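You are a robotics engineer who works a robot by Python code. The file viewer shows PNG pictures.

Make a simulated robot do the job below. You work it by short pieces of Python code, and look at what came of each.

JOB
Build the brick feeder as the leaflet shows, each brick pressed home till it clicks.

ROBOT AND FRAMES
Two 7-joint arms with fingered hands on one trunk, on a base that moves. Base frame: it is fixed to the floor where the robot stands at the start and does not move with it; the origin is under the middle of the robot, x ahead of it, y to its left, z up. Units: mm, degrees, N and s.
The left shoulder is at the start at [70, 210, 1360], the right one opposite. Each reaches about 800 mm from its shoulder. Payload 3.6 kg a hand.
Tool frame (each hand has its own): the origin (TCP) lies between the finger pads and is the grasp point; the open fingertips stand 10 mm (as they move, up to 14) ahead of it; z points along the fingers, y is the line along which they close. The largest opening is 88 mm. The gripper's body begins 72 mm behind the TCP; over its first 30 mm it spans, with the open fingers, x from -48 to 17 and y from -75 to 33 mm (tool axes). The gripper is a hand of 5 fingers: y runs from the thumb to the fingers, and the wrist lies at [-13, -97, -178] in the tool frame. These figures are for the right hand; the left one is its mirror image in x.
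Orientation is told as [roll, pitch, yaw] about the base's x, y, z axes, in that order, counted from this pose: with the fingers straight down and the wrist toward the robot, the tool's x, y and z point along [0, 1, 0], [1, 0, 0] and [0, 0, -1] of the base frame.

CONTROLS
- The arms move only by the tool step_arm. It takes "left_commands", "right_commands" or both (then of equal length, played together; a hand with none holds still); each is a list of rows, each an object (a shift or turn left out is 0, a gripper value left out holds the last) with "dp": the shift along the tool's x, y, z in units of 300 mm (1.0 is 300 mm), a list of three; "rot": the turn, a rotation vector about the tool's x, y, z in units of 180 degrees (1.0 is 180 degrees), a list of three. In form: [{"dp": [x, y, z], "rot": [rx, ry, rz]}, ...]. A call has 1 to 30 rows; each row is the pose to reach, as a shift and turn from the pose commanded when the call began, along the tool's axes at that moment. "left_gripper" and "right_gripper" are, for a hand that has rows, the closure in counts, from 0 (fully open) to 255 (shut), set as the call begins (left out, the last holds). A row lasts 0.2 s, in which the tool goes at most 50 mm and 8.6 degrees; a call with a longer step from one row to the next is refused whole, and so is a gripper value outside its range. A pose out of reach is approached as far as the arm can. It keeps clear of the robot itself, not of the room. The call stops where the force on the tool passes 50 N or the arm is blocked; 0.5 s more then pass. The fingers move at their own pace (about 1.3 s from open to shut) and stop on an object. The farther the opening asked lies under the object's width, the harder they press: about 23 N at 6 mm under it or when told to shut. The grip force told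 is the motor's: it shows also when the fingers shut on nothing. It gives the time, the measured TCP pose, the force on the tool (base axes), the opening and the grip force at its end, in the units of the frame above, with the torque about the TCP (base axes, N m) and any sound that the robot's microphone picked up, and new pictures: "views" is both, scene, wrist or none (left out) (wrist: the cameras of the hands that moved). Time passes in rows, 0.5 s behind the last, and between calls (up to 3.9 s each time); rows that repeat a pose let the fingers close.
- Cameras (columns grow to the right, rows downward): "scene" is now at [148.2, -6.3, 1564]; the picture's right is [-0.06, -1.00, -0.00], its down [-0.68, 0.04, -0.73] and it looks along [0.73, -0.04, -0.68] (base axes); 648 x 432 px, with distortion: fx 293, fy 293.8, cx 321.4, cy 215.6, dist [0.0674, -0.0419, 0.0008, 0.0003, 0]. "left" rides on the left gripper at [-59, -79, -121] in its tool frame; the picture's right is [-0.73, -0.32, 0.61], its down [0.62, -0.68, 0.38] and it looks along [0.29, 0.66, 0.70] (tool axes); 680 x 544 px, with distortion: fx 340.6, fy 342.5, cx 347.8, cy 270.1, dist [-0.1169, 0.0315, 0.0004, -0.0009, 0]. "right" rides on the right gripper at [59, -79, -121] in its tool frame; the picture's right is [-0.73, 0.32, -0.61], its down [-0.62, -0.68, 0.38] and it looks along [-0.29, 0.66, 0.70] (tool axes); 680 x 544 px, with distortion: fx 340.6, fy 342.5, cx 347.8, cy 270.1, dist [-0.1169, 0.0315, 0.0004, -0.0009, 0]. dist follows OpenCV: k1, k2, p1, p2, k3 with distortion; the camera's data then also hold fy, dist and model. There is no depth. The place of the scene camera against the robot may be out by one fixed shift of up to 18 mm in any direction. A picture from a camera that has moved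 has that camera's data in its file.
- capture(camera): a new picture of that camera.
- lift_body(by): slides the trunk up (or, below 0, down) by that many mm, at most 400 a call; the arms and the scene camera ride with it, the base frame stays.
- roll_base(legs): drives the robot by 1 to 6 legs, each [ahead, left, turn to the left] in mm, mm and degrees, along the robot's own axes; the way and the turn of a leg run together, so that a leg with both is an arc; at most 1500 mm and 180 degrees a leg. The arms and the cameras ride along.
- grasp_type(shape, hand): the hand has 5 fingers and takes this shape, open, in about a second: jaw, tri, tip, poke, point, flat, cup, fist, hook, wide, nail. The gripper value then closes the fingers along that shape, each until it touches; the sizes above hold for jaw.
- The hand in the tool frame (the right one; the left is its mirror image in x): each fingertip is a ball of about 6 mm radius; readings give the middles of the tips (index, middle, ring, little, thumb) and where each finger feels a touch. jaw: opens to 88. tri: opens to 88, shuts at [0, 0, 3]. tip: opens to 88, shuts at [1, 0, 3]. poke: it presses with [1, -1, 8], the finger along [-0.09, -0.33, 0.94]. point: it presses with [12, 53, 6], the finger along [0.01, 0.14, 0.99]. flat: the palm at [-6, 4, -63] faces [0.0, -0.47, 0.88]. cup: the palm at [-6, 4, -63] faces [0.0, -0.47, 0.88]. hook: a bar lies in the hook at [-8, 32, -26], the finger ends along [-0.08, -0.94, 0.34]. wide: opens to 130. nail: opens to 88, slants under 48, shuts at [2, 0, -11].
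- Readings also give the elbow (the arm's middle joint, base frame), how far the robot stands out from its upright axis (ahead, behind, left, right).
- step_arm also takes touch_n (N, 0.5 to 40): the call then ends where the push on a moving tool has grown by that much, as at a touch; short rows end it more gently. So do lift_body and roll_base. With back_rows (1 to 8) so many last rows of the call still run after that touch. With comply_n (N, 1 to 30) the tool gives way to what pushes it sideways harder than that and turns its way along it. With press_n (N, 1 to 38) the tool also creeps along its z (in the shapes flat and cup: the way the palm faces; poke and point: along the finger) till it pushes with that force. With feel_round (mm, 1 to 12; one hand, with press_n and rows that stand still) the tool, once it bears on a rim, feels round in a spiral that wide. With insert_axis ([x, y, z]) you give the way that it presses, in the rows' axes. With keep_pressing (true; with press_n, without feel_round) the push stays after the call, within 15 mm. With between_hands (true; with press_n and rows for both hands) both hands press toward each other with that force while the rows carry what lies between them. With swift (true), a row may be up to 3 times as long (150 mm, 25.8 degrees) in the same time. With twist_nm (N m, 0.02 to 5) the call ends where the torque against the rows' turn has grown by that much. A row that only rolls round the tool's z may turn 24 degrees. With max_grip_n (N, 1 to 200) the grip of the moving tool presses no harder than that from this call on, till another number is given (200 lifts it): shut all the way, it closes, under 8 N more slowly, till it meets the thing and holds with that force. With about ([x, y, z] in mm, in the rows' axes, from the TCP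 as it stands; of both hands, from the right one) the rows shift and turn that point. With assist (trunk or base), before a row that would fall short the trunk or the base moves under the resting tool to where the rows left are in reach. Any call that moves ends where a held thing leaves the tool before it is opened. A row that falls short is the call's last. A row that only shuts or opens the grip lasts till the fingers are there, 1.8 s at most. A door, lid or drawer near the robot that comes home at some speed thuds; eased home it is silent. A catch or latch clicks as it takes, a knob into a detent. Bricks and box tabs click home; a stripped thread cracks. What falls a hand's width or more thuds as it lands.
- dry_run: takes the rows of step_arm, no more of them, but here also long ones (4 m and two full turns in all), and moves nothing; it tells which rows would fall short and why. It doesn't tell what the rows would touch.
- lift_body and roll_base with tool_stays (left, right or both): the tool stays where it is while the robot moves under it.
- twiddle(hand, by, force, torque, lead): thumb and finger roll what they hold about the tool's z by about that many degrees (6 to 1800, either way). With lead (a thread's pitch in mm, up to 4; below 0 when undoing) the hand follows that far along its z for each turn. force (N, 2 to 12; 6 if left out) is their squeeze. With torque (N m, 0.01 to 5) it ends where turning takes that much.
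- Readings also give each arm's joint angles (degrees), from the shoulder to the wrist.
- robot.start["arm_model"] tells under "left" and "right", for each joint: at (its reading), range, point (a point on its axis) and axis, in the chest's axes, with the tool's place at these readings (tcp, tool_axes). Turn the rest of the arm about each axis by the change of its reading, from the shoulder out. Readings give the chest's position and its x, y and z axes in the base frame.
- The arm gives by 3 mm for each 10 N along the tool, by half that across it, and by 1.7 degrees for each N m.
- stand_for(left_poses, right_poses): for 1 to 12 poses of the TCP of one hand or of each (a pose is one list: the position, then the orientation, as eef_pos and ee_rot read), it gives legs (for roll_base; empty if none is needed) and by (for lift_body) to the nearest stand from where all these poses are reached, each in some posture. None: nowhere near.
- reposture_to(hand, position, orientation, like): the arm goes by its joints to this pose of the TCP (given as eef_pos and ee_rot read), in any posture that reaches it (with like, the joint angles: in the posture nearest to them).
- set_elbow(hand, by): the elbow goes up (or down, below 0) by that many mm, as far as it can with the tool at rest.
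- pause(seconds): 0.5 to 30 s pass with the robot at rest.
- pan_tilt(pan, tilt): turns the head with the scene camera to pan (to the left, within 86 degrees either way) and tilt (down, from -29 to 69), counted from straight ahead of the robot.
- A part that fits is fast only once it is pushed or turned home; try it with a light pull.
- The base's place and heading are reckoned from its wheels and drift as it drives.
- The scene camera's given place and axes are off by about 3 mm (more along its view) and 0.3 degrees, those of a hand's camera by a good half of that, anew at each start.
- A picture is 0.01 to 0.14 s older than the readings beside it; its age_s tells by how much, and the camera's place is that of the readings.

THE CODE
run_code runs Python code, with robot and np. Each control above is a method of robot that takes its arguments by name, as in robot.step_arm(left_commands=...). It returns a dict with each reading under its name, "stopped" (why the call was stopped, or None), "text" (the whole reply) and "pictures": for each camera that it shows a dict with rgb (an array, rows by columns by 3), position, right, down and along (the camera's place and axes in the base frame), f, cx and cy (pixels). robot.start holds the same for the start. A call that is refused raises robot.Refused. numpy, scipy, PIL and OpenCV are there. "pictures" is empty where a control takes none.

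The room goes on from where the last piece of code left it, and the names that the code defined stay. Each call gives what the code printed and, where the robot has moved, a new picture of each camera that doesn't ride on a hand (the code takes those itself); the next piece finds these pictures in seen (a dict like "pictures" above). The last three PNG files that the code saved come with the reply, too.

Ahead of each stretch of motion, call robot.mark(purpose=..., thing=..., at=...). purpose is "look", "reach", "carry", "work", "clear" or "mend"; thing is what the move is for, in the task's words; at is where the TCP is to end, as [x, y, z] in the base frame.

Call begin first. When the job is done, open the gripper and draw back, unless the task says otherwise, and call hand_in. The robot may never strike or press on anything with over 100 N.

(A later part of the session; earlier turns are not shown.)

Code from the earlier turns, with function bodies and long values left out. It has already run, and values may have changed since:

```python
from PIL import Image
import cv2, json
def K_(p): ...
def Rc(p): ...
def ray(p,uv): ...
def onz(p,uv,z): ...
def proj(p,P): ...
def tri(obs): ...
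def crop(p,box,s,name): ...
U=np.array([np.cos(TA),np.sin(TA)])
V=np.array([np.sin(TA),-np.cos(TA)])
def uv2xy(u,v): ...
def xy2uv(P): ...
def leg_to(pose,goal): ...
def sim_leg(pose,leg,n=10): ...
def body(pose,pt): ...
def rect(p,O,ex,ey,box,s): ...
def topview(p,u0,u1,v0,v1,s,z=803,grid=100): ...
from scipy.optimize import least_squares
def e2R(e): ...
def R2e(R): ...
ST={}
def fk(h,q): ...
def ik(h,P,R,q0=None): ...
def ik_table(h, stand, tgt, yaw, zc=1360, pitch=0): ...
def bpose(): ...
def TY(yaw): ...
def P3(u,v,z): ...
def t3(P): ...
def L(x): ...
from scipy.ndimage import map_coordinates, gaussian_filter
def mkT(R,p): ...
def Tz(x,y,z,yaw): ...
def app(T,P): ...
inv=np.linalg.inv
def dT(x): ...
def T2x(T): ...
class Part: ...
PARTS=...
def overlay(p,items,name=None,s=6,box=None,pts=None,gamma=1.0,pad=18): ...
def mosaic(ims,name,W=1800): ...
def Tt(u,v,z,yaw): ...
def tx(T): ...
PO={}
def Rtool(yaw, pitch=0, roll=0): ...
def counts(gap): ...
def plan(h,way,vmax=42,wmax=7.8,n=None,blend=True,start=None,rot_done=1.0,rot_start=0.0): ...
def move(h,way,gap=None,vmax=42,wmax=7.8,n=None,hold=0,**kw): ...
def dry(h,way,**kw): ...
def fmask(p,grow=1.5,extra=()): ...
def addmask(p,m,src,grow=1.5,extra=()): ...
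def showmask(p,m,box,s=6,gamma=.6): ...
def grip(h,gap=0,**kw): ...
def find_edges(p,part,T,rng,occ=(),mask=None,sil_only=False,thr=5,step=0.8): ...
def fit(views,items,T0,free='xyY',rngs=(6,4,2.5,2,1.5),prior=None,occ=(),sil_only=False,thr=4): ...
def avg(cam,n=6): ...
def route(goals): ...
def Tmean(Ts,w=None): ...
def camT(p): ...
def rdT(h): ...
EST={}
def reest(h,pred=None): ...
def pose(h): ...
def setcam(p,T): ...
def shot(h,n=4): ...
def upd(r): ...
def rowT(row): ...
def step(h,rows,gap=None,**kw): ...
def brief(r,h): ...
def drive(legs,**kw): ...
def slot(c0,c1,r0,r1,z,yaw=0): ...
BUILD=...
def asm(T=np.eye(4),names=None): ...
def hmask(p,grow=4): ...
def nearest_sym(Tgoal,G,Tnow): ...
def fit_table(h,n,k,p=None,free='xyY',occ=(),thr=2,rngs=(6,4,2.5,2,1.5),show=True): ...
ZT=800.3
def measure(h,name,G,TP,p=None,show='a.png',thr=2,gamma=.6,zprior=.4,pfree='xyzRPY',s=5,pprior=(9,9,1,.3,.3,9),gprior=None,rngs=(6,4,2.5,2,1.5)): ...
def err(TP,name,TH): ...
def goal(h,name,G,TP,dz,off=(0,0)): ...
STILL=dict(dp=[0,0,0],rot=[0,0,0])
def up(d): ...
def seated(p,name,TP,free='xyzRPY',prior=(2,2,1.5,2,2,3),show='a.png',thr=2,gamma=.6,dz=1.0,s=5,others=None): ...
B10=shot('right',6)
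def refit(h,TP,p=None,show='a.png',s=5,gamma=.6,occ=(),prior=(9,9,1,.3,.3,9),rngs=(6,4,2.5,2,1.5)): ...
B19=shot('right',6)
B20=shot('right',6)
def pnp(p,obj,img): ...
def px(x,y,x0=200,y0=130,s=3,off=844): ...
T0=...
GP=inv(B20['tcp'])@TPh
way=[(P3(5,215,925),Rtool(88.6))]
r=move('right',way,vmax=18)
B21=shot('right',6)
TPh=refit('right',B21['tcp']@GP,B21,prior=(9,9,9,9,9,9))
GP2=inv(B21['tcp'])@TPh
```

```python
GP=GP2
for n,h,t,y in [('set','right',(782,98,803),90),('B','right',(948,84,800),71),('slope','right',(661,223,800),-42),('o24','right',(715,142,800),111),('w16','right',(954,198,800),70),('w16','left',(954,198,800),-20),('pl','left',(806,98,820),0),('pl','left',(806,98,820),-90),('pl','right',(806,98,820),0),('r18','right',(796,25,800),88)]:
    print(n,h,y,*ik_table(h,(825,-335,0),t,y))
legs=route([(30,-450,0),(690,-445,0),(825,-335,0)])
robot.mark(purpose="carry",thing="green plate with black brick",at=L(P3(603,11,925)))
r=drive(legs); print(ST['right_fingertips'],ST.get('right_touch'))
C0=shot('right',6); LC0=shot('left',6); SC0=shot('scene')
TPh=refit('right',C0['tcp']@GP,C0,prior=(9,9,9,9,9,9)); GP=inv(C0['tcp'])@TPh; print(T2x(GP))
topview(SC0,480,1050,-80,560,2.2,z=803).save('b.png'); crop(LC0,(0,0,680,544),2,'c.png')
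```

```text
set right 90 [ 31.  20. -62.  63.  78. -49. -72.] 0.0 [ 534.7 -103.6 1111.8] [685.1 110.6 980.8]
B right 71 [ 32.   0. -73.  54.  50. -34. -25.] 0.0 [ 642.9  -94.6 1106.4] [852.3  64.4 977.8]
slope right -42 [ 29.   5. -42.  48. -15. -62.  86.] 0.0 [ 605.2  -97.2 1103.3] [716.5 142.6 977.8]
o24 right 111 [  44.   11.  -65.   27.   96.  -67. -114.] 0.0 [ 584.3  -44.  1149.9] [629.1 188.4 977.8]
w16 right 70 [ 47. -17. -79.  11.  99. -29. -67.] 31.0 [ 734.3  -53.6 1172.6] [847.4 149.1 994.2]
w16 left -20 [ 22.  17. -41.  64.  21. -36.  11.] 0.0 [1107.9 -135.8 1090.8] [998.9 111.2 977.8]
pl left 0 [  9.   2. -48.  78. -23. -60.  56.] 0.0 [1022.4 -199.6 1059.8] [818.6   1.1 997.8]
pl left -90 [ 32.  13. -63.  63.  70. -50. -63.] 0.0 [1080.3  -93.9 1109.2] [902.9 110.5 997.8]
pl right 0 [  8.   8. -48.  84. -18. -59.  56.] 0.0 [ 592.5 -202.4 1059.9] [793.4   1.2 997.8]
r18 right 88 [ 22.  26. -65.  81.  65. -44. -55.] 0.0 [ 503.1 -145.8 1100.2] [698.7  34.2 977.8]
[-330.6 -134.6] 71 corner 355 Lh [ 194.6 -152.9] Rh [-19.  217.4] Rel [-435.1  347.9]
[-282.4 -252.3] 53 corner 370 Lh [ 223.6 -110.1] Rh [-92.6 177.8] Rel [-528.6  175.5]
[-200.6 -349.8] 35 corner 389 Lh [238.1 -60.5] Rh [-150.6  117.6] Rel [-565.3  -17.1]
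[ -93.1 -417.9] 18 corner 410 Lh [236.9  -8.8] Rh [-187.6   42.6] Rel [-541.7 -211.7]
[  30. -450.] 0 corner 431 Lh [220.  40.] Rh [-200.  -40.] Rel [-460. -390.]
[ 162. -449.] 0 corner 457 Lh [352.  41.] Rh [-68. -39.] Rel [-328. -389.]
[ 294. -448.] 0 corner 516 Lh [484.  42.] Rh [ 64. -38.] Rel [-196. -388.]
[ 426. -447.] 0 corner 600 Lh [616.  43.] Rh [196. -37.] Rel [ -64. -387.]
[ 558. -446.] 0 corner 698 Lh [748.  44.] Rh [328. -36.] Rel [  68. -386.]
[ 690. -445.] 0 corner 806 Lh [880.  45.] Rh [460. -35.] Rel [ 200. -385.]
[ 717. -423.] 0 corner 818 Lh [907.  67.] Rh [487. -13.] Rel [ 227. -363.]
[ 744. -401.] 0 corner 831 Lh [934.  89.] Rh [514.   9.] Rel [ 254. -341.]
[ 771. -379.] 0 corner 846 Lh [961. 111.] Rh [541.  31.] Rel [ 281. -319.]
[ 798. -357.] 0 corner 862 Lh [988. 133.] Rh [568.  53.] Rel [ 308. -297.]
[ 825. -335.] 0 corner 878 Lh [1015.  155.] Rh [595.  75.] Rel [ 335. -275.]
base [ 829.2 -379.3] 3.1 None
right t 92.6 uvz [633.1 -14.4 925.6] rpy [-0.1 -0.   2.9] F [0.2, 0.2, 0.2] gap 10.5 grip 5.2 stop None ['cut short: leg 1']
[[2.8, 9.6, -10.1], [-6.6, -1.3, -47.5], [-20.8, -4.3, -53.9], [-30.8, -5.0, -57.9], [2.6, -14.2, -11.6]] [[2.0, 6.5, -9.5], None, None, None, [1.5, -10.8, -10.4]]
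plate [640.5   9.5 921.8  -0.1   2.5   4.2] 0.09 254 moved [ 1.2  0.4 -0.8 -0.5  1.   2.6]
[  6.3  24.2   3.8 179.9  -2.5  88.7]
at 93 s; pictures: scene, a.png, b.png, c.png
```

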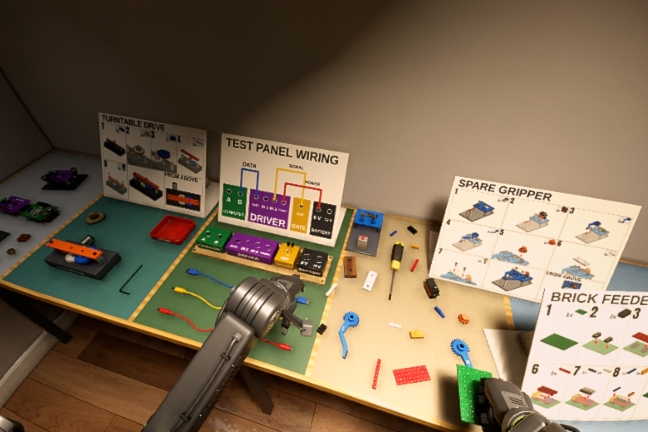

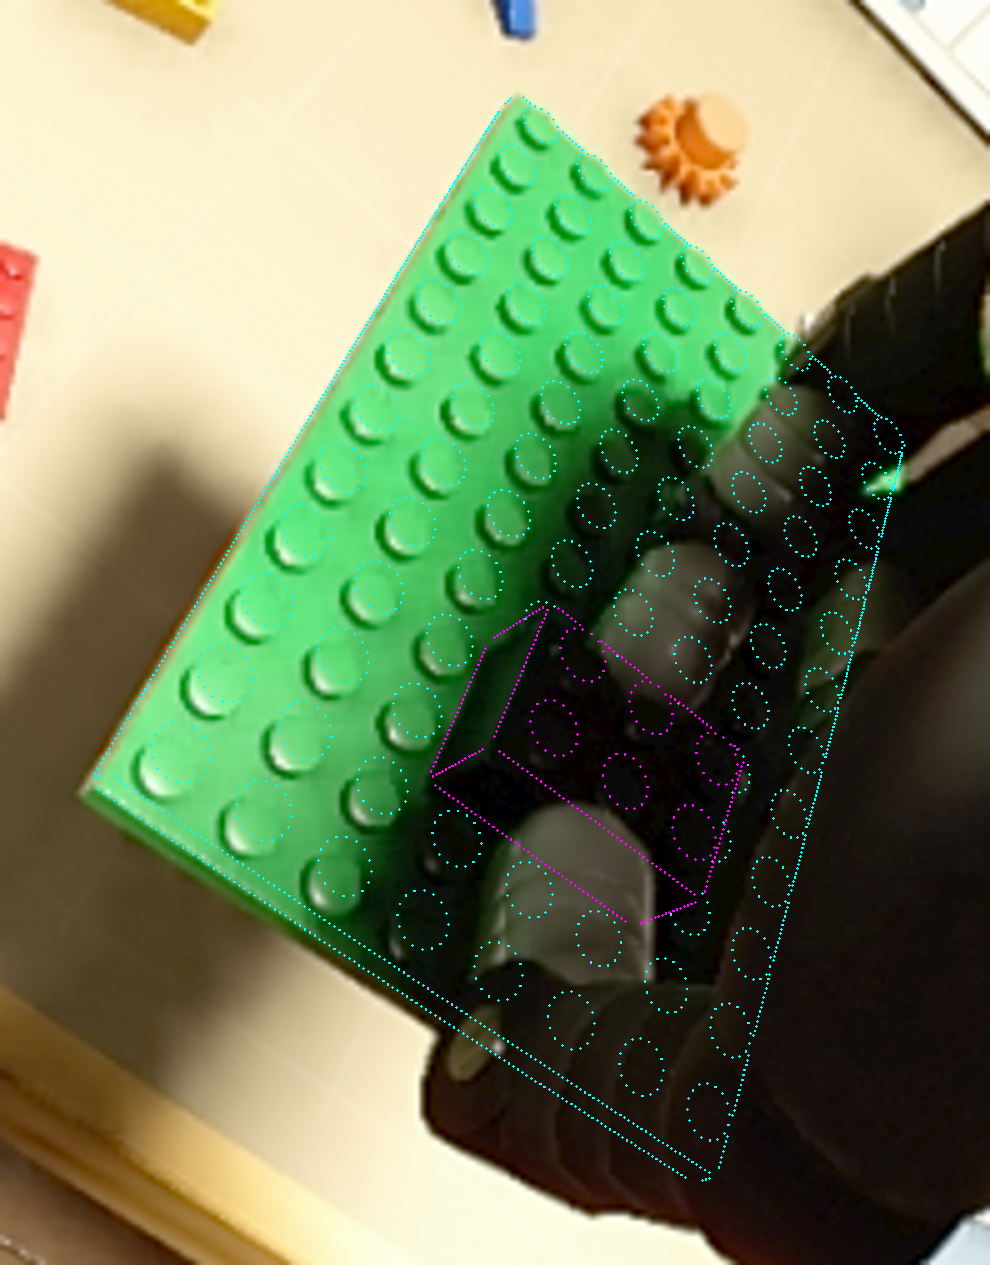

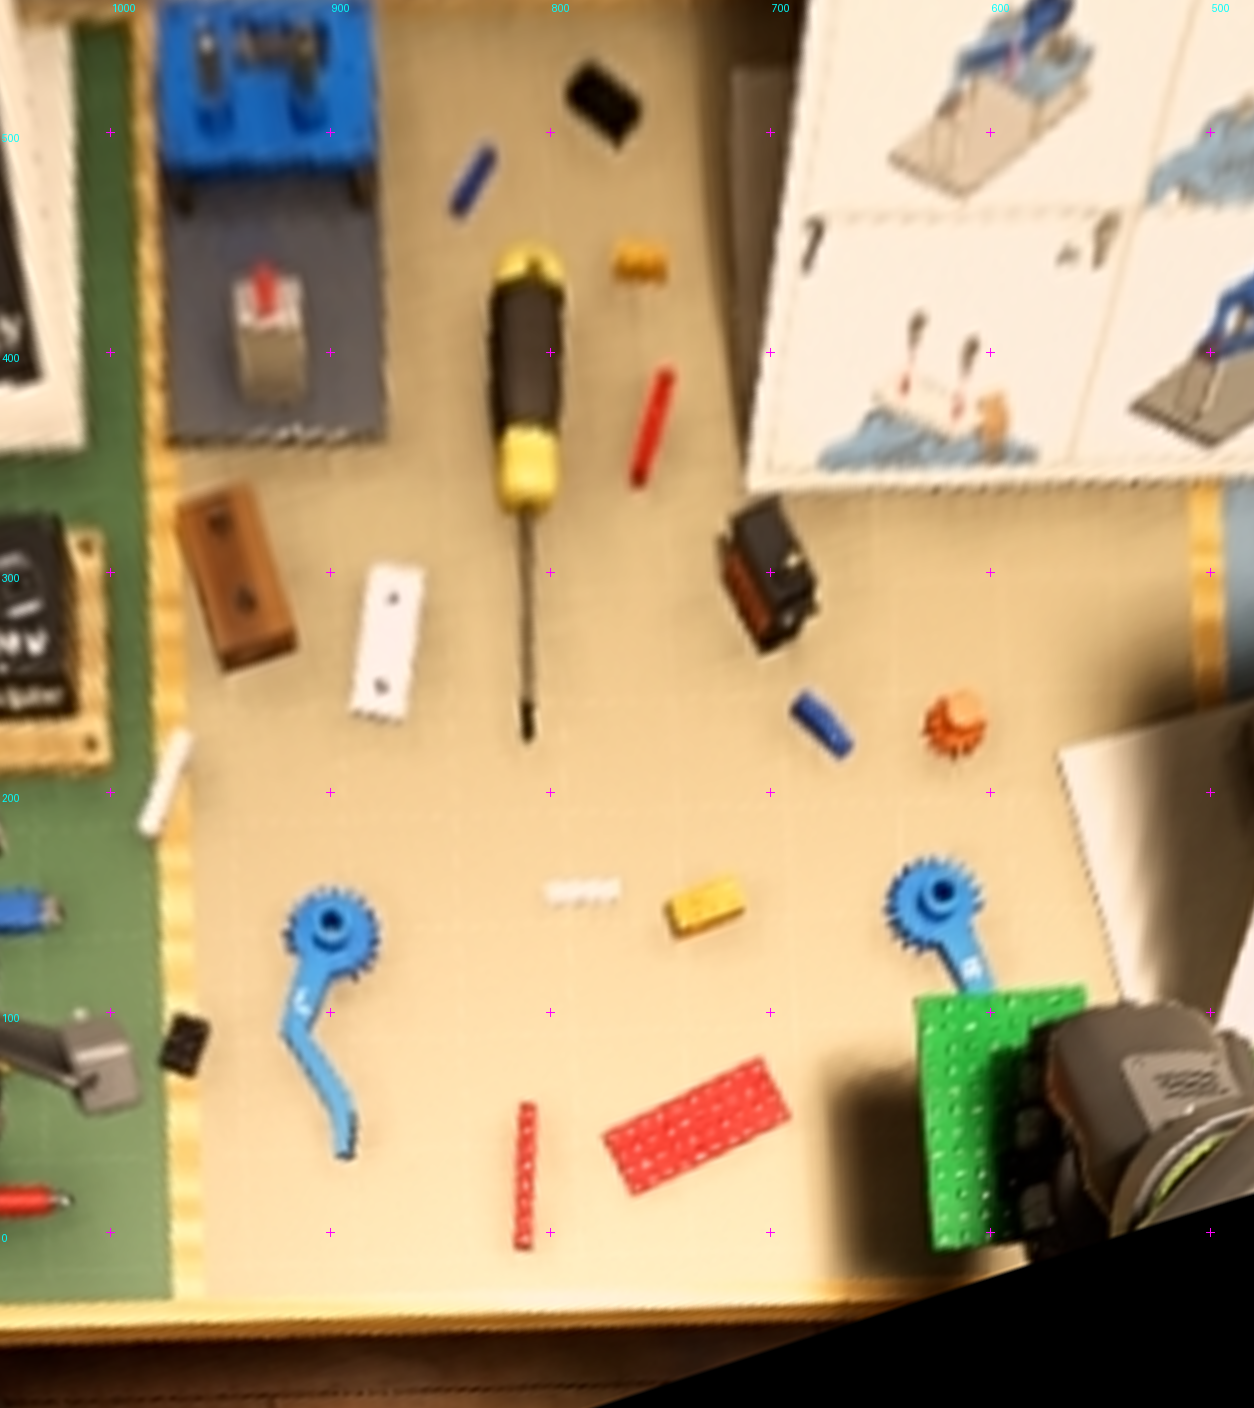

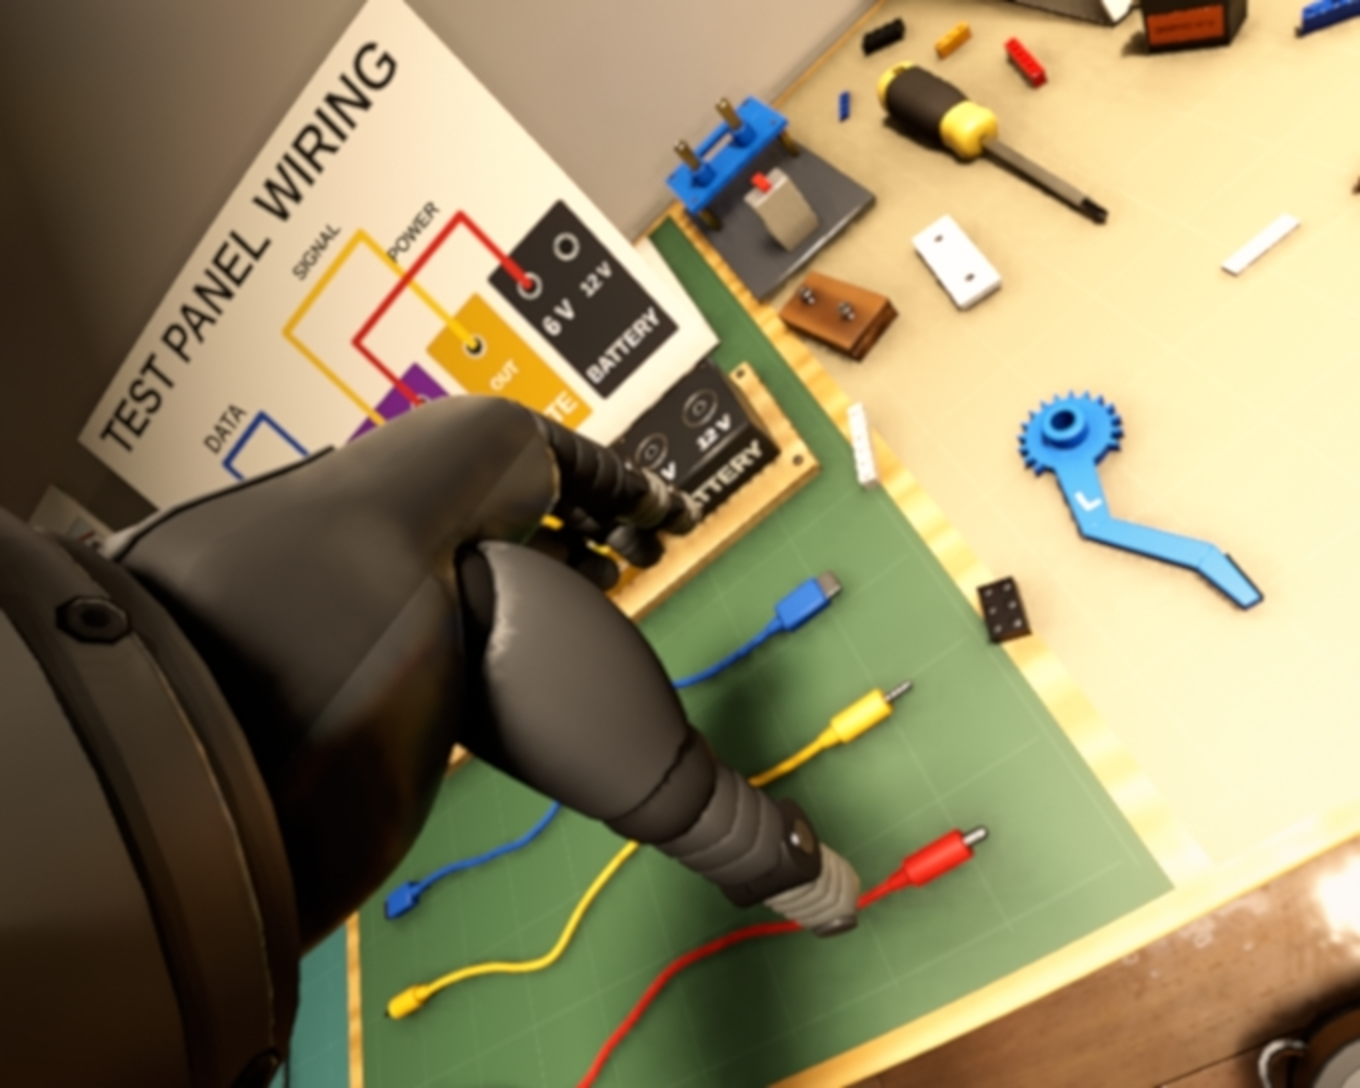

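```python
def onx(p,uv,x):
    Ti=inv(p['tcp']); o=app(Ti,p['position']); d=Ti[:3,:3]@ray(p,uv)[0]; return o+d*(x-o[0])/d[0]
print('index DIP',onx(B10,(368.4,262.4),7.5),'PIP',onx(B10,(398.7,228.2),7.5),'thumb IP',onx(B10,(315,400),10),B10['tips'][[0,4]])
def multifit(views,items,T0,spread,free='xyzRPY',prior=None,tries=10,**kw):
    rs=np.random.RandomState(0); best=None
    for i in range(tries):
        Ti=T0 if i==0 else (best[1] if i>tries//2 else T0)@dT(rs.randn(6)*np.array(spread))
        try: T=fit(views,items,Ti,free=free,prior=prior,**kw)
        except Exception as e: continue
        sc=sum((w*(abs(((proj(p,app(T,P))-uv)*n).sum(1)-fit.b[vi]*con)<0.5)).sum() for p,P,uv,n,w,con,vi in fit.E)
        if best is None or sc>best[0]: best=(sc,T,fit.med,fit.n)
    fit.med,fit.n,fit.score=best[2],best[3],round(best[0]); return best[1]
TPh=multifit([(C0,hmask(C0))],asm(),C0['tcp']@GP,[1.5,1.5,1.5,3,3,2],prior=[9]*6,thr=3,tries=8); GP=inv(C0['tcp'])@TPh; print(T2x(GP),fit.med,fit.n,fit.score)
ims=[overlay(C0,asm(TPh),s=4,gamma=.6)]
OLD={k:v.copy() for k,v in PO.items()}
PO['r18a']=Tt(794.5,23.5,ZT,-2); OLD['r18a']=PO['r18a']
for n,k,vs in [('bB','b23',[LC0]),('tile','tile',[C0,LC0]),('o24','o24',[C0]),('redp','redp',[C0]),('slope','slope',[C0]),('w16','b16',[LC0]),('r18a','r18',[SC0])]:
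    x=tx(OLD[n]); T=multifit([(p,hmask(p)) if p['hand']!='scene' else p for p in vs],PARTS[k],Tt(x[0]+18.5,x[1]+2.5,ZT,x[5]),[2,2,0,0,0,1],free='xyY',tries=5); PO[n]=T
    print(n,tx(T),fit.med,fit.n,tx(T)[:2]-x[:2]); ims.append(overlay(vs[0],[(PARTS[k],T)],s=4,pad=8))
mosaic(ims,'a.png')
```

```text
index DIP [  7.5  32.3 -16.4] PIP [  7.5  47.  -32.1] thumb IP [ 10.  -40.5 -24.7] [[  0.6  18.9 -11.1]
 [  0.9 -21.  -11.1]]
[   4.3   31.    15.8 -179.5    5.6   87.5] 0.38 427 219
bB [966.   83.6 800.3   0.    0.  -18.1] 0.09 123 [18.2 -0.1]
tile [790.1 154.4 800.3   0.    0.   93. ] 0.15 273 [19.6  2.6]
o24 [735.6 146.4 800.3   0.    0.  112.2] 0.1 151 [20.6  4. ]
redp [737.8  49.7 800.3   0.    0.  116.8] 0.08 374 [19.8  4.2]
slope [682.8 228.1 800.3   0.    0.   49.2] 0.16 144 [21.3  4.7]
w16 [974.4 199.8 800.3   0.    0.  -19.5] 0.16 164 [19.9  1.7]
r18a [811.6  24.2 800.3   0.    0.   -1.9] 0.12 200 [17.1  0.7]
at 93 s; pictures: a.png
```

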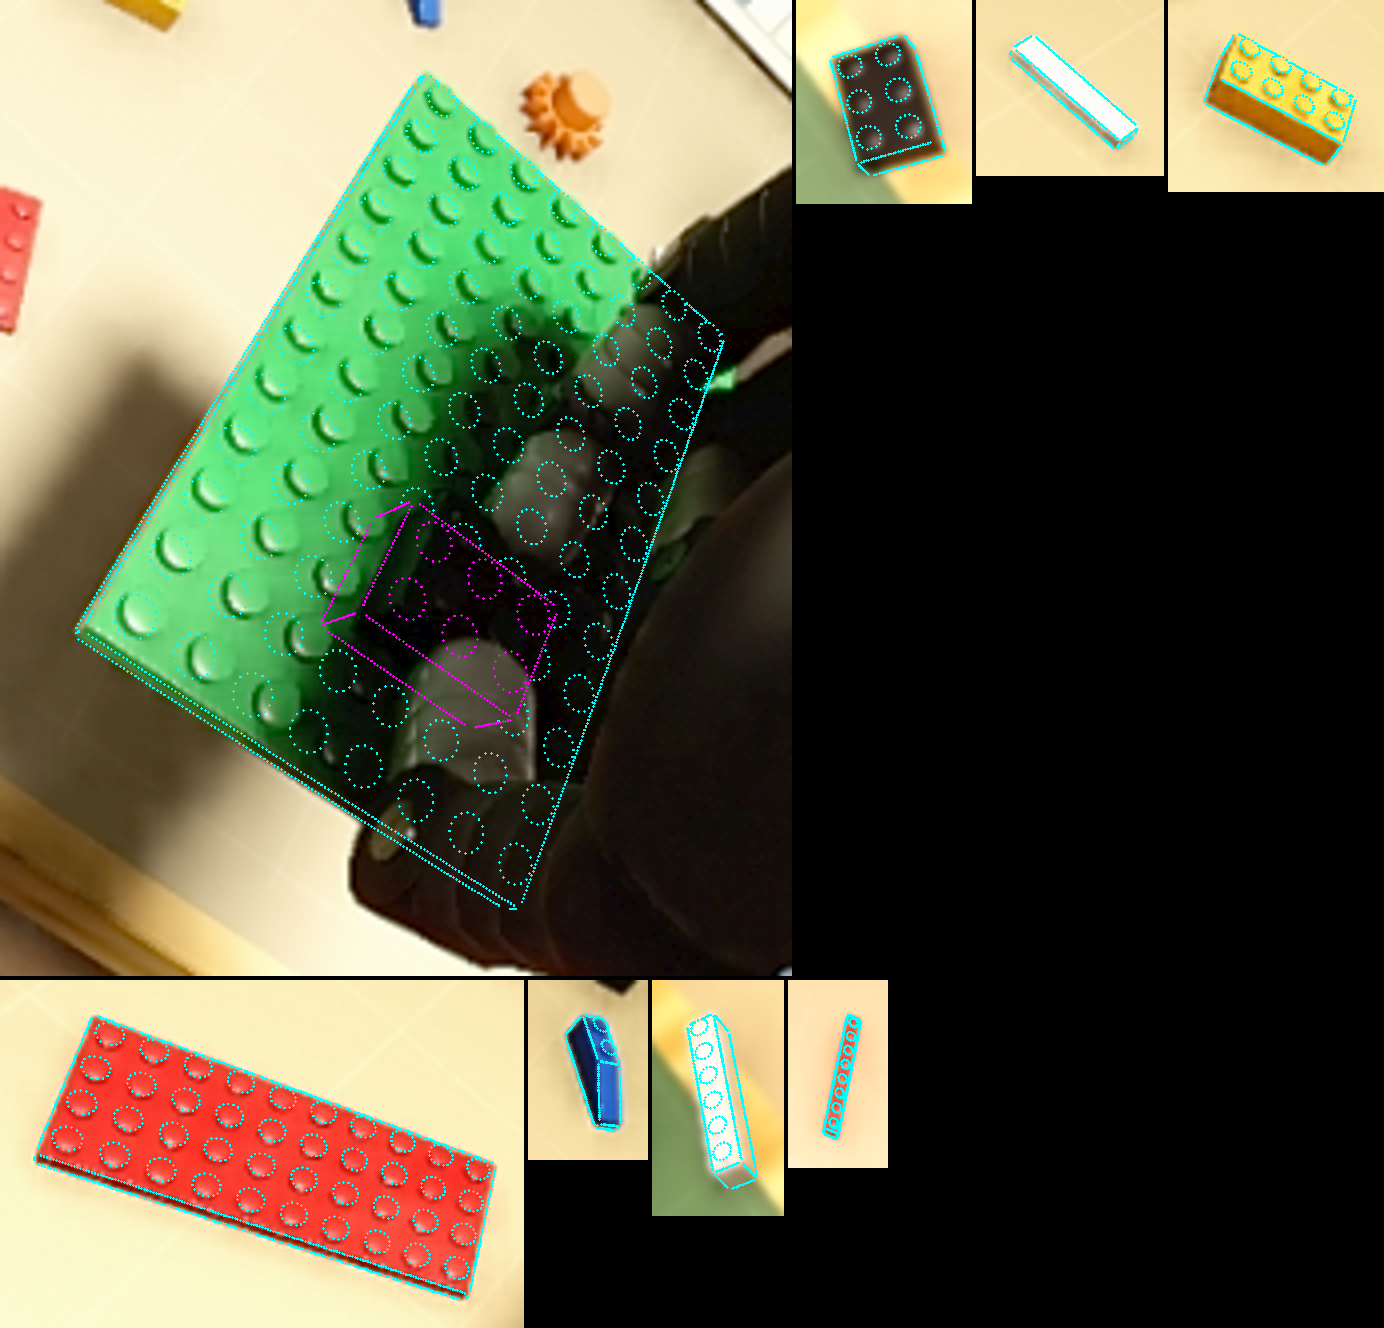

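```python
def fit_studs(p,items,T0,mask,free='xyzRPY',prior=None,rngs=(4,3,2,1.5)):
    # dark crescents on the studs' near sides
    idx=['xyzRPY'.index(c) for c in free]; x=np.zeros(6); C=np.array(p['position'])
    g=np.log(gaussian_filter(p.get('flt',p['rgb']).astype(float).max(2),0.6)+8)
    for rng in rngs:
        T=T0@dT(x); c=app(inv(T),C); P=[];N=[]
        for part,Tr in items:
            if not len(part.studs): continue
            S=app(Tr,part.studs); a0=np.arctan2(c[1]-S[:,1],c[0]-S[:,0])
            for da in np.radians([-55,-35,-12,12,35,55]):
                d=np.c_[np.cos(a0+da),np.sin(a0+da),0*a0]; P.append(S+d*2.4+[0,0,.8]); N.append(d)
        P=np.concatenate(P);N=np.concatenate(N); W=app(T,P); uv=proj(p,W)
        t=proj(p,app(T,P+np.cross([0,0,1],N)*.2))-uv; t/=np.linalg.norm(t,axis=1,keepdims=True); n=np.c_[-t[:,1],t[:,0]]
        n*=np.sign(((proj(p,app(T,P+N*.2))-uv)*n).sum(1))[:,None]
        ok=(uv[:,0]>6)&(uv[:,0]<673)&(uv[:,1]>6)&(uv[:,1]<537); ok&=~mask[np.clip(uv[:,1].round().astype(int),0,543),np.clip(uv[:,0].round().astype(int),0,679)]
        for q,Tq in items: ok&=~q.hits(T@Tq,C,app(T,P+N*.5))
        P,uv,n=P[ok],uv[ok],n[ok]; ss=np.arange(-rng-2,rng+2.01,.25)
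        X=uv[:,None]+n[:,None]*ss[None,:,None]; pr=map_coordinates(g,[X[...,1],X[...,0]],order=1,mode='nearest')
        v=np.minimum(pr[:,:-16],pr[:,16:])-pr[:,8:-8]; i=v.argmax(1); w=np.clip(v.max(1)/0.15,0,1); off=ss[8:-8][i]; uv=uv+n*off[:,None]
        def f(y):
            xx=np.zeros(6); xx[idx]=y[:-1]; r=((proj(p,app(T0@dT(xx),P))-uv)*n).sum(1)-y[-1]; cc=max(.5,rng/3)
            return np.r_[np.sign(r)*cc*np.sqrt(np.log1p((r/cc)**2))*w,(xx/np.array(prior or [9]*6))[idx],y[-1]/0.1]
        s=least_squares(f,np.r_[x[idx],0]); x[idx]=s.x[:-1]
    fit_studs.info=(int((w>.5).sum()),round(float(np.median(abs(s.fun[:len(w)][w>.5]))),2),round(s.x[-1],2))
    return T0@dT(x)
T0=C0['tcp']@GP2
T1=pnp(C0,[(-48,32,3.2),(48,32,3.2),(-44,28,5),(-44,12,5),(44,12,5),(4,12,5)],[proj(C0,app(TPh,[-48,32,3.2]))+[0.5,-1],proj(C0,app(TPh,[48,32,3.2])),*[proj(C0,app(TPh,a))+np.array(b) for a,b in [((-44,28,5),(1.5,-0.5)),((-44,12,5),(7,1.5)),((44,12,5),(0,0)),((4,12,5),(2.5,0.5))]]])
T1=fit_studs(C0,asm(),T1,hmask(C0),prior=[20]*6); print(T2x(inv(C0['tcp'])@T1),fit_studs.info)
GP=inv(C0['tcp'])@T1
ims=[overlay(C0,asm(T1),s=4,gamma=.6)]
mosaic(ims,'a.png')
print('tips in brick frame',app(inv(GP@BUILD['bA'][1]),C0['tips'][[0,4]]))
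```

```text
[   6.5   22.1    2.5 -180.    -2.    88.8] (256, 0.21, np.float64(0.02))
tips in brick frame [[  0.6 -11.    9. ]
 [  0.9  12.9   9.6]]
at 93 s; pictures: a.png
```

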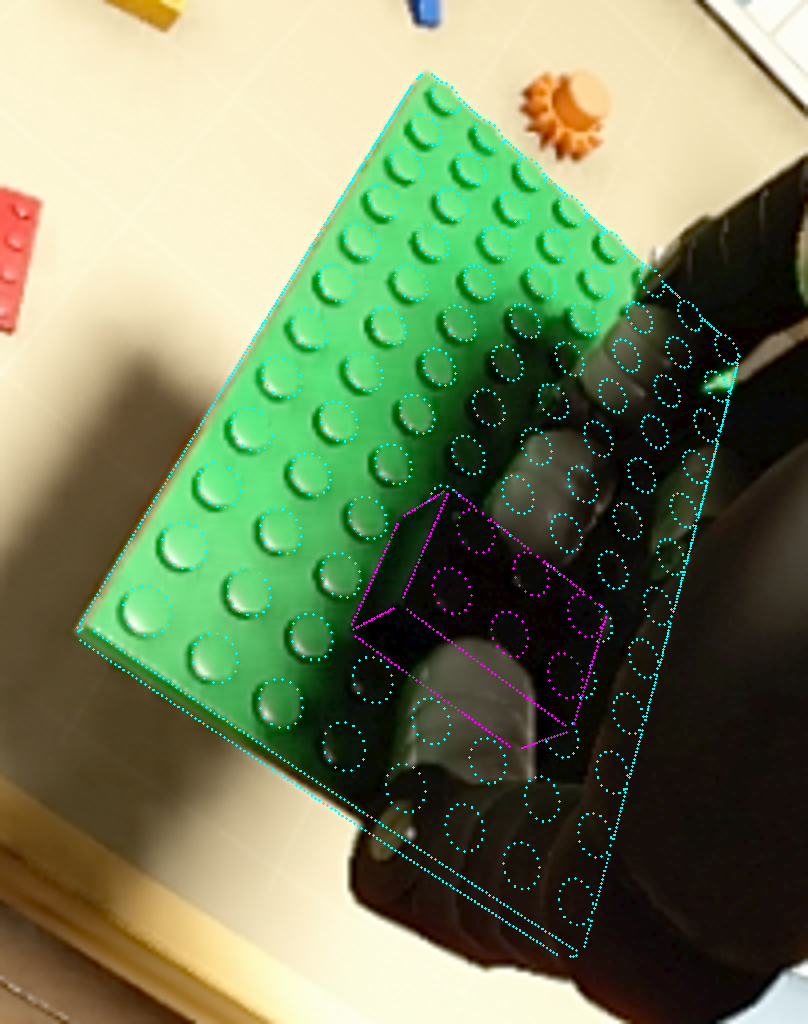

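```python
Tg=Tt(823,96,ZT+15,91)@inv(GP); yaw=R2e(Tg[:3,:3])[2]+56.3; Rg=Rtool(yaw); pg=P3(823,96,ZT+15)-Rg@GP[:3,3]
way=[(pg+[0,0,30],Rg),(pg,Rg)]
dry('right',way)
robot.mark(purpose="carry",thing="green plate with black brick",at=L(pg-[0,0,15]))
r=move('right',way,vmax=35,wmax=7)
C1=shot('right',6); LC1=shot('left',6)
T1=fit_studs(C1,asm(),C1['tcp']@GP,hmask(C1),prior=[20]*6); print(tx(T1),T2x(inv(C1['tcp'])@T1),fit_studs.info); GP=inv(C1['tcp'])@T1
IMS=[]; ok,_,T=fit_table('right','r18a','r18',C1,show=False)
mosaic([overlay(C1,asm(T1)+[(PARTS['r18'],PO['r18a'])],s=3,gamma=.7,pad=50),overlay(LC1,asm(Tt(823,96,ZT,91)),s=3,box=(480,60,680,330))],'a.png')
```

```text
14 every row is in reach
right fingertips at the last pose, as now bent (base frame): [[1051.0, 718.0, 828.0], [1046.0, 703.0, 866.0], [1052.0, 690.0, 872.0], [1057.0, 681.0, 876.0], [1031.0, 704.0, 829.0]]
right t 97.0 uvz [798.6 101.  817.4] rpy [-0.  -0.1 89.7] F [0.9, 0.1, -0.3] gap 10.5 grip 4.9 stop None []
[821.4  94.6 814.4  -0.8   0.8  91.4] [  6.5  22.8   3.  179.3  -0.9  88.3] (279, 0.17, np.float64(0.03))
r18a [813.6  25.5 800.3   0.    0.   -1.9] 0.06 255 [0.57] in tool [  75.6   14.6   17.1  179.9   -0.  -178.5] OK
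at 97 s; pictures: scene, a.png
```

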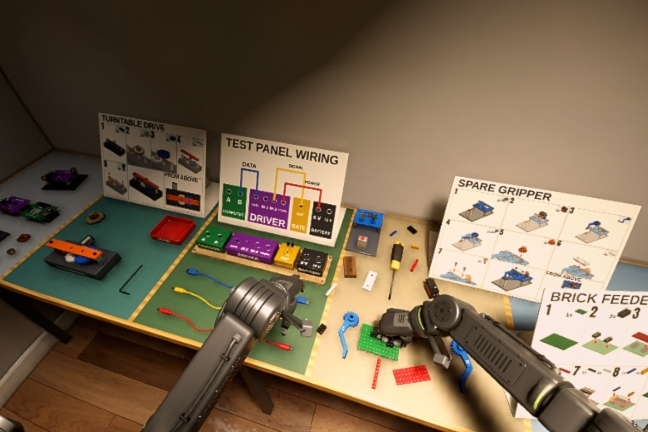

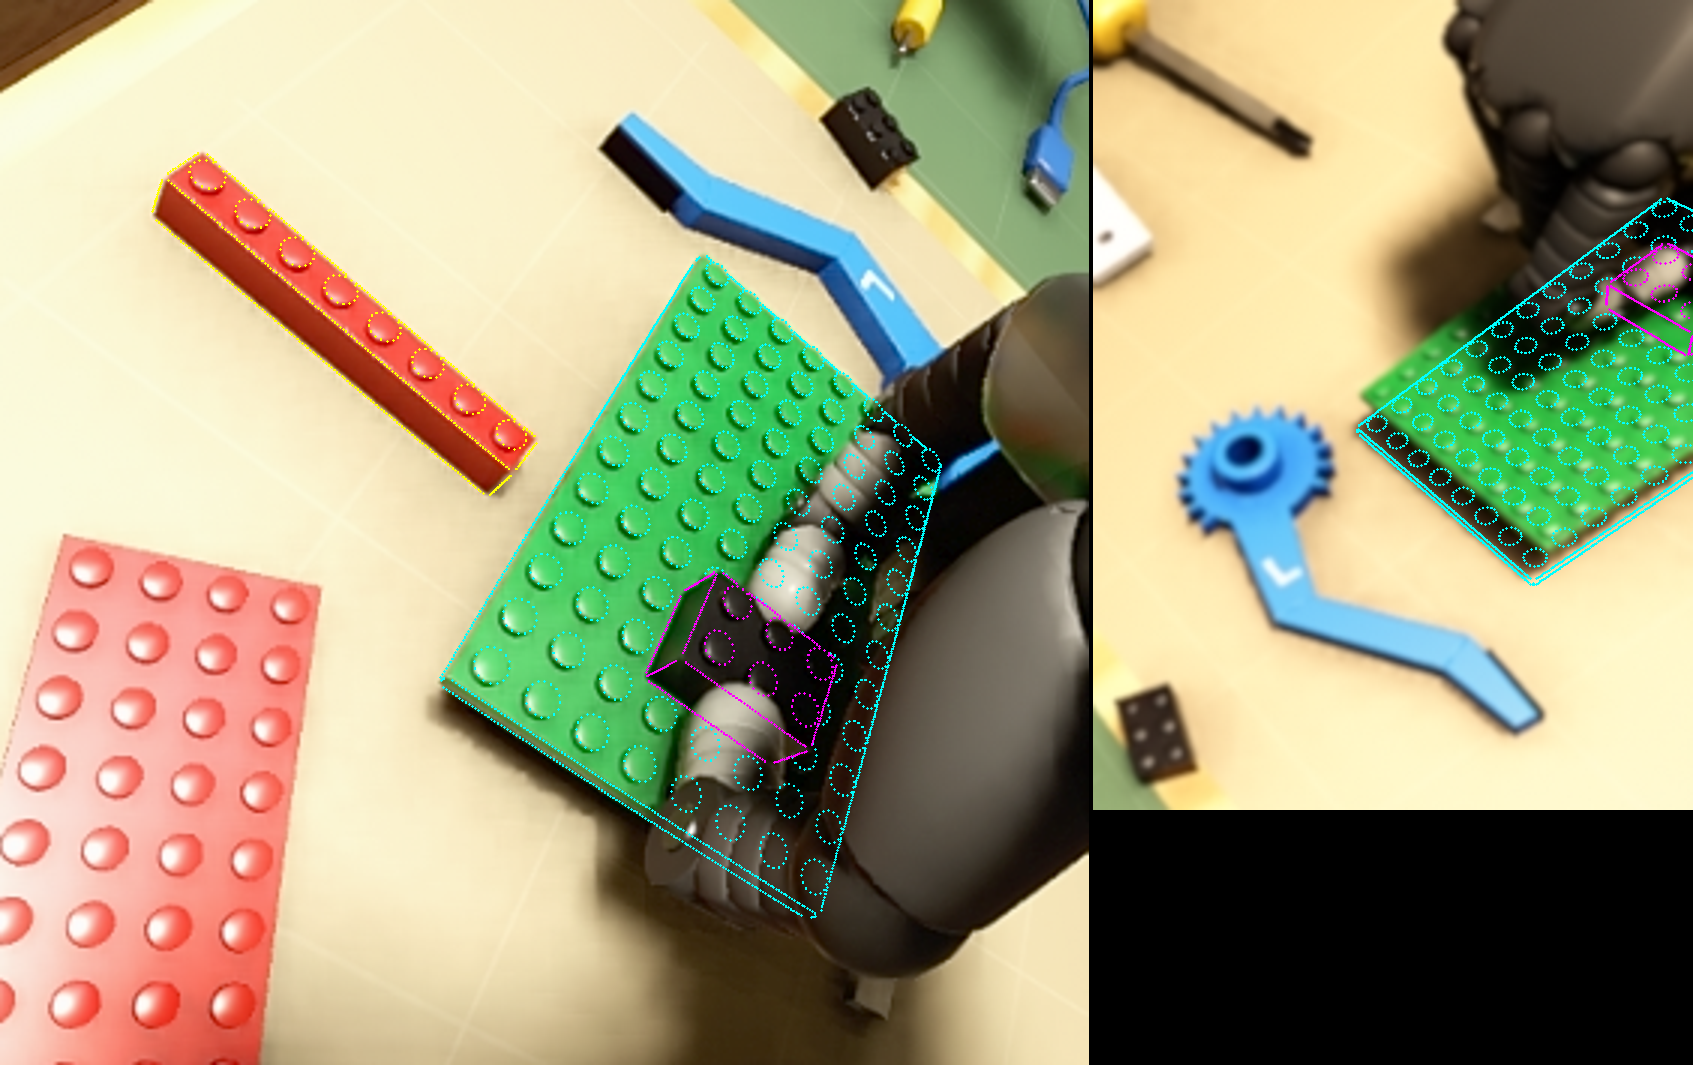

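```python
p,R=pose('right')
tg=p+np.array([*(V*0.8+U*0.8),0])-[0,0,T1[2,3]-ZT+0.2]
r=move('right',[(tg,R)],vmax=6)
TP=T1.copy(); TP=Tt(*(tx(T1)[:2]+0.8),ZT,tx(T1)[5])
robot.mark(purpose="clear",thing="green plate with black brick",at=L(tg+[0,0,25]))
r=step('right',[STILL,STILL,up(3),up(12),up(22),up(28)],gap=28)
C2=shot('right',6); TP=refit('right',TP,C2)
TPs=fit_studs(C2,asm(),TP,hmask(C2),prior=[9,9,3,1,1,9]); print(tx(TPs),fit_studs.info)
def both(wl,wr,gl=None,gr=None,vmax=42,wmax=7.8,**kw):
    n=max(len(plan('left',wl,vmax,wmax)),len(plan('right',wr,vmax,wmax)))
    rl,rr=plan('left',wl,vmax,wmax,n),plan('right',wr,vmax,wmax,n); a={}
    if gl is not None: a['left_gripper']=counts(gl)
    if gr is not None: a['right_gripper']=counts(gr)
    r=upd(robot.step_arm(left_commands=rl,right_commands=rr,**a,**kw))
    for h,rows in(('left',rl),('right',rr)): reest(h,EST[h]@rowT(rows[-1]) if r['stopped'] is None else None); brief(r,h)
    return r
PINCH={'right':np.array([2.0,-1.2,0]),'left':np.array([-2.0,-1.2,0])}
def grasp_pose(h,T,yaw,z,along=0.0):
    R=Rtool(yaw); c=app(T,[along,0,0])-R@PINCH[h]; c[2]=z; return c,R
def near(a,ref): return (a-ref+90)%180-90+ref
wl=[grasp_pose('left',PO['bB'],near(tx(PO['bB'])[5],0),822)]
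wl=[(wl[0][0]+[0,0,30],wl[0][1])]+wl
wr=[(P3(770,85,870),None),(P3(690,35,880),Rtool(27))]
print(robot.dry_run(left_commands=plan('left',wl,n=11),right_commands=plan('right',wr,n=11))['text'])
```

```text
right t 98.2 uvz [799.4 102.  803.6] rpy [-0.  -0.1 89.6] F [0.3, -0.5, -0.2] gap 10.5 grip 5.0 stop None []
right t 100.8 uvz [799.5 102.  832.1] rpy [-0.1 -0.1 89.6] F [-0.5, -0.1, 0.1] gap 27.9 grip 0.1 stop None []
plate [821.7  95.6 799.3   0.1   0.1  89.9] 0.08 461 moved [-0.5 -0.1 -1.   0.1  0.1 -1.4]
[822.3  95.8 798.2   0.3  -0.5  90. ] (441, 0.2, np.float64(0.04))
every row is in reach
left fingertips at the last pose, as now bent (base frame): [[1182.0, 770.0, 821.0], [1196.0, 773.0, 820.0], [1210.0, 776.0, 823.0], [1222.0, 782.0, 839.0], [1161.0, 867.0, 822.0]]
right fingertips at the last pose, as now bent (base frame): [[935.0, 696.0, 891.0], [911.0, 700.0, 919.0], [901.0, 689.0, 927.0], [896.0, 681.0, 932.0], [899.0, 715.0, 891.0]]
at 101 s; pictures: scene, a.png
```

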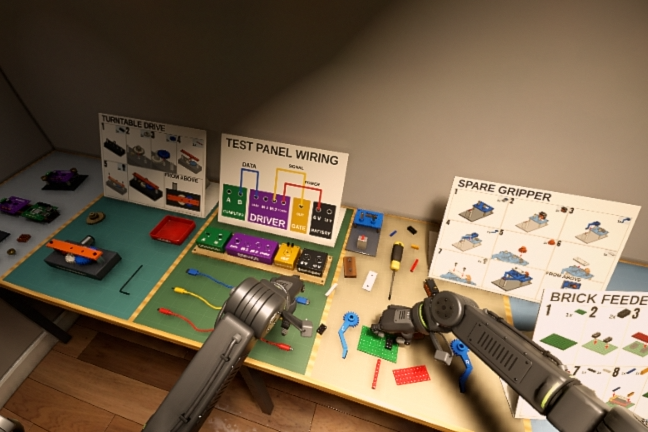

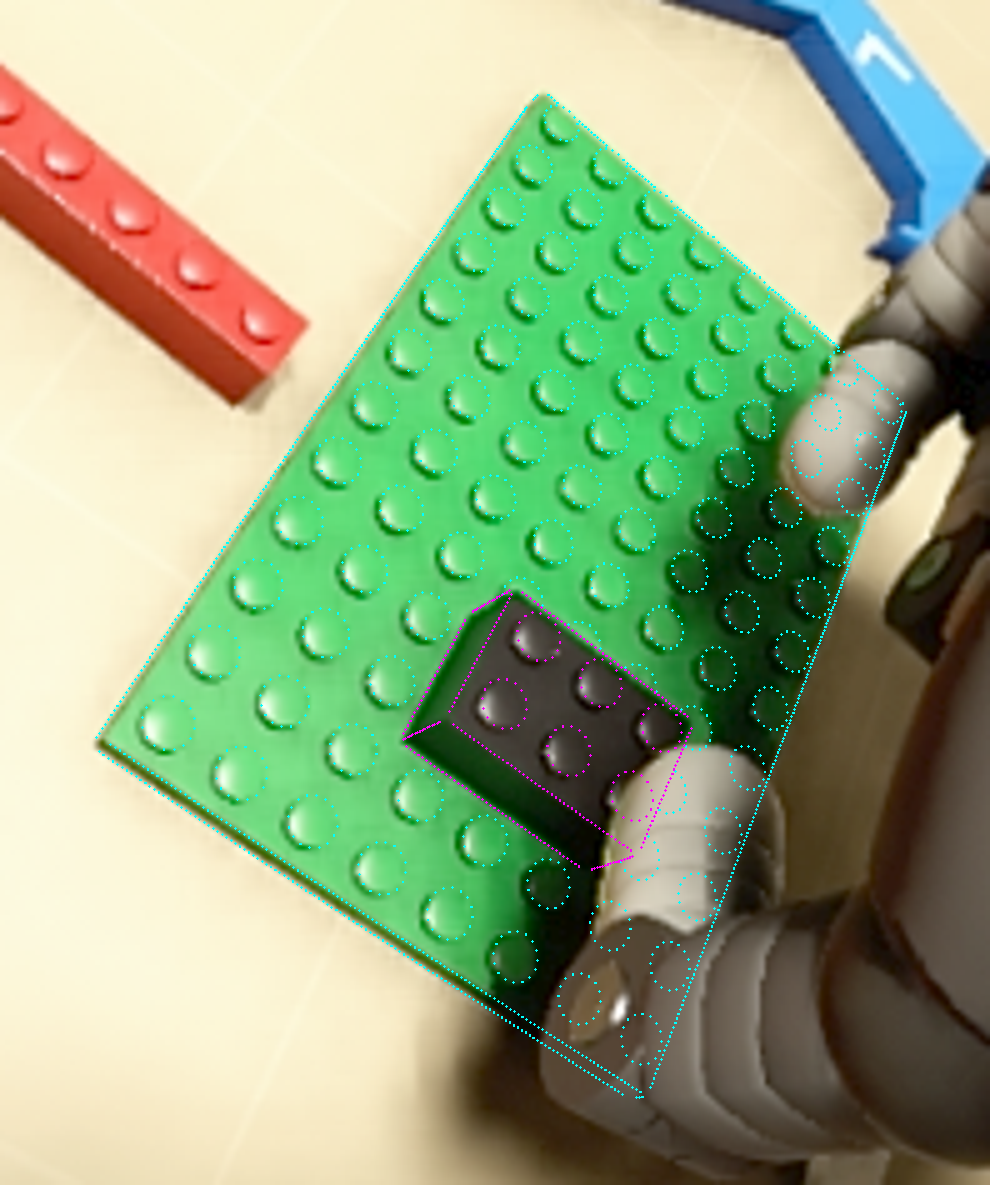

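```python
ZT=799.5
def avg(cam,n=6):
    ps=[robot.capture(camera=cam)['pictures'][cam] for i in range(n)]
    a=np.array([q['rgb'].astype(float) for q in ps])
    for k in range(6):
        d=[(abs(gaussian_filter(x-a[-1],(1.5,1.5,0))).max(2)>14).sum() for x in a]
        if max(d)<15: break
        a=np.r_[a[1:],robot.capture(camera=cam)['pictures'][cam]['rgb'][None].astype(float)]
    p=dict(ps[-1]); p['flt']=a.mean(0); p['rgb']=np.clip(p['flt']+.5,0,255).astype(np.uint8); p['hand']=cam; return p
def shape(h,s):
    r=upd(robot.grasp_type(shape=s,hand=h)); reest(h,EST[h]); return r
robot.mark(purpose="reach",thing="black 2x3 brick",at=L(wl[-1][0]))
shape('left','nail')
r=both(wl,wr,gl=36,gr=42); print(ST['left_fingertips'])
for k in PO: PO[k][2,3]=ZT
IMS=[]; ok,D1,T=fit_table('left','bB','b23')
C3=shot('right',4)
tp=proj(D1,app(D1['tcp'],D1['tips'][[0,4]]))
IMS.append(overlay(D1,[(PARTS['b23'],T)],s=4,box=(250,220,450,420),pts=tp,gamma=.6))
IMS.append(Image.fromarray(C3['rgb']).resize((1020,816)))
mosaic(IMS,'a.png')
```

```text
left t 105.1 uvz [968.2  85.  822.3] rpy [  0.    0.  -18.1] F [0.6, 0.1, 0.1] gap 36.8 grip 0.0 stop None []
right t 105.1 uvz [690.9  35.3 879.6] rpy [ 0.   0.1 27.1] F [0.5, 0.0, -0.4] gap 40.9 grip 0.0 stop None []
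[[-1.1, 24.5, -10.8], [8.2, -2.9, -39.7], [20.8, -5.8, -46.4], [29.6, -7.6, -52.0], [-0.8, -23.7, -12.2]]
bB [966.   83.2 799.5   0.    0.  -17.8] 0.09 145 [0.81] in tool [ -2.6  -1.   22.8 180.    0.   89.7] OK
at 105 s; pictures: scene, a.png
```

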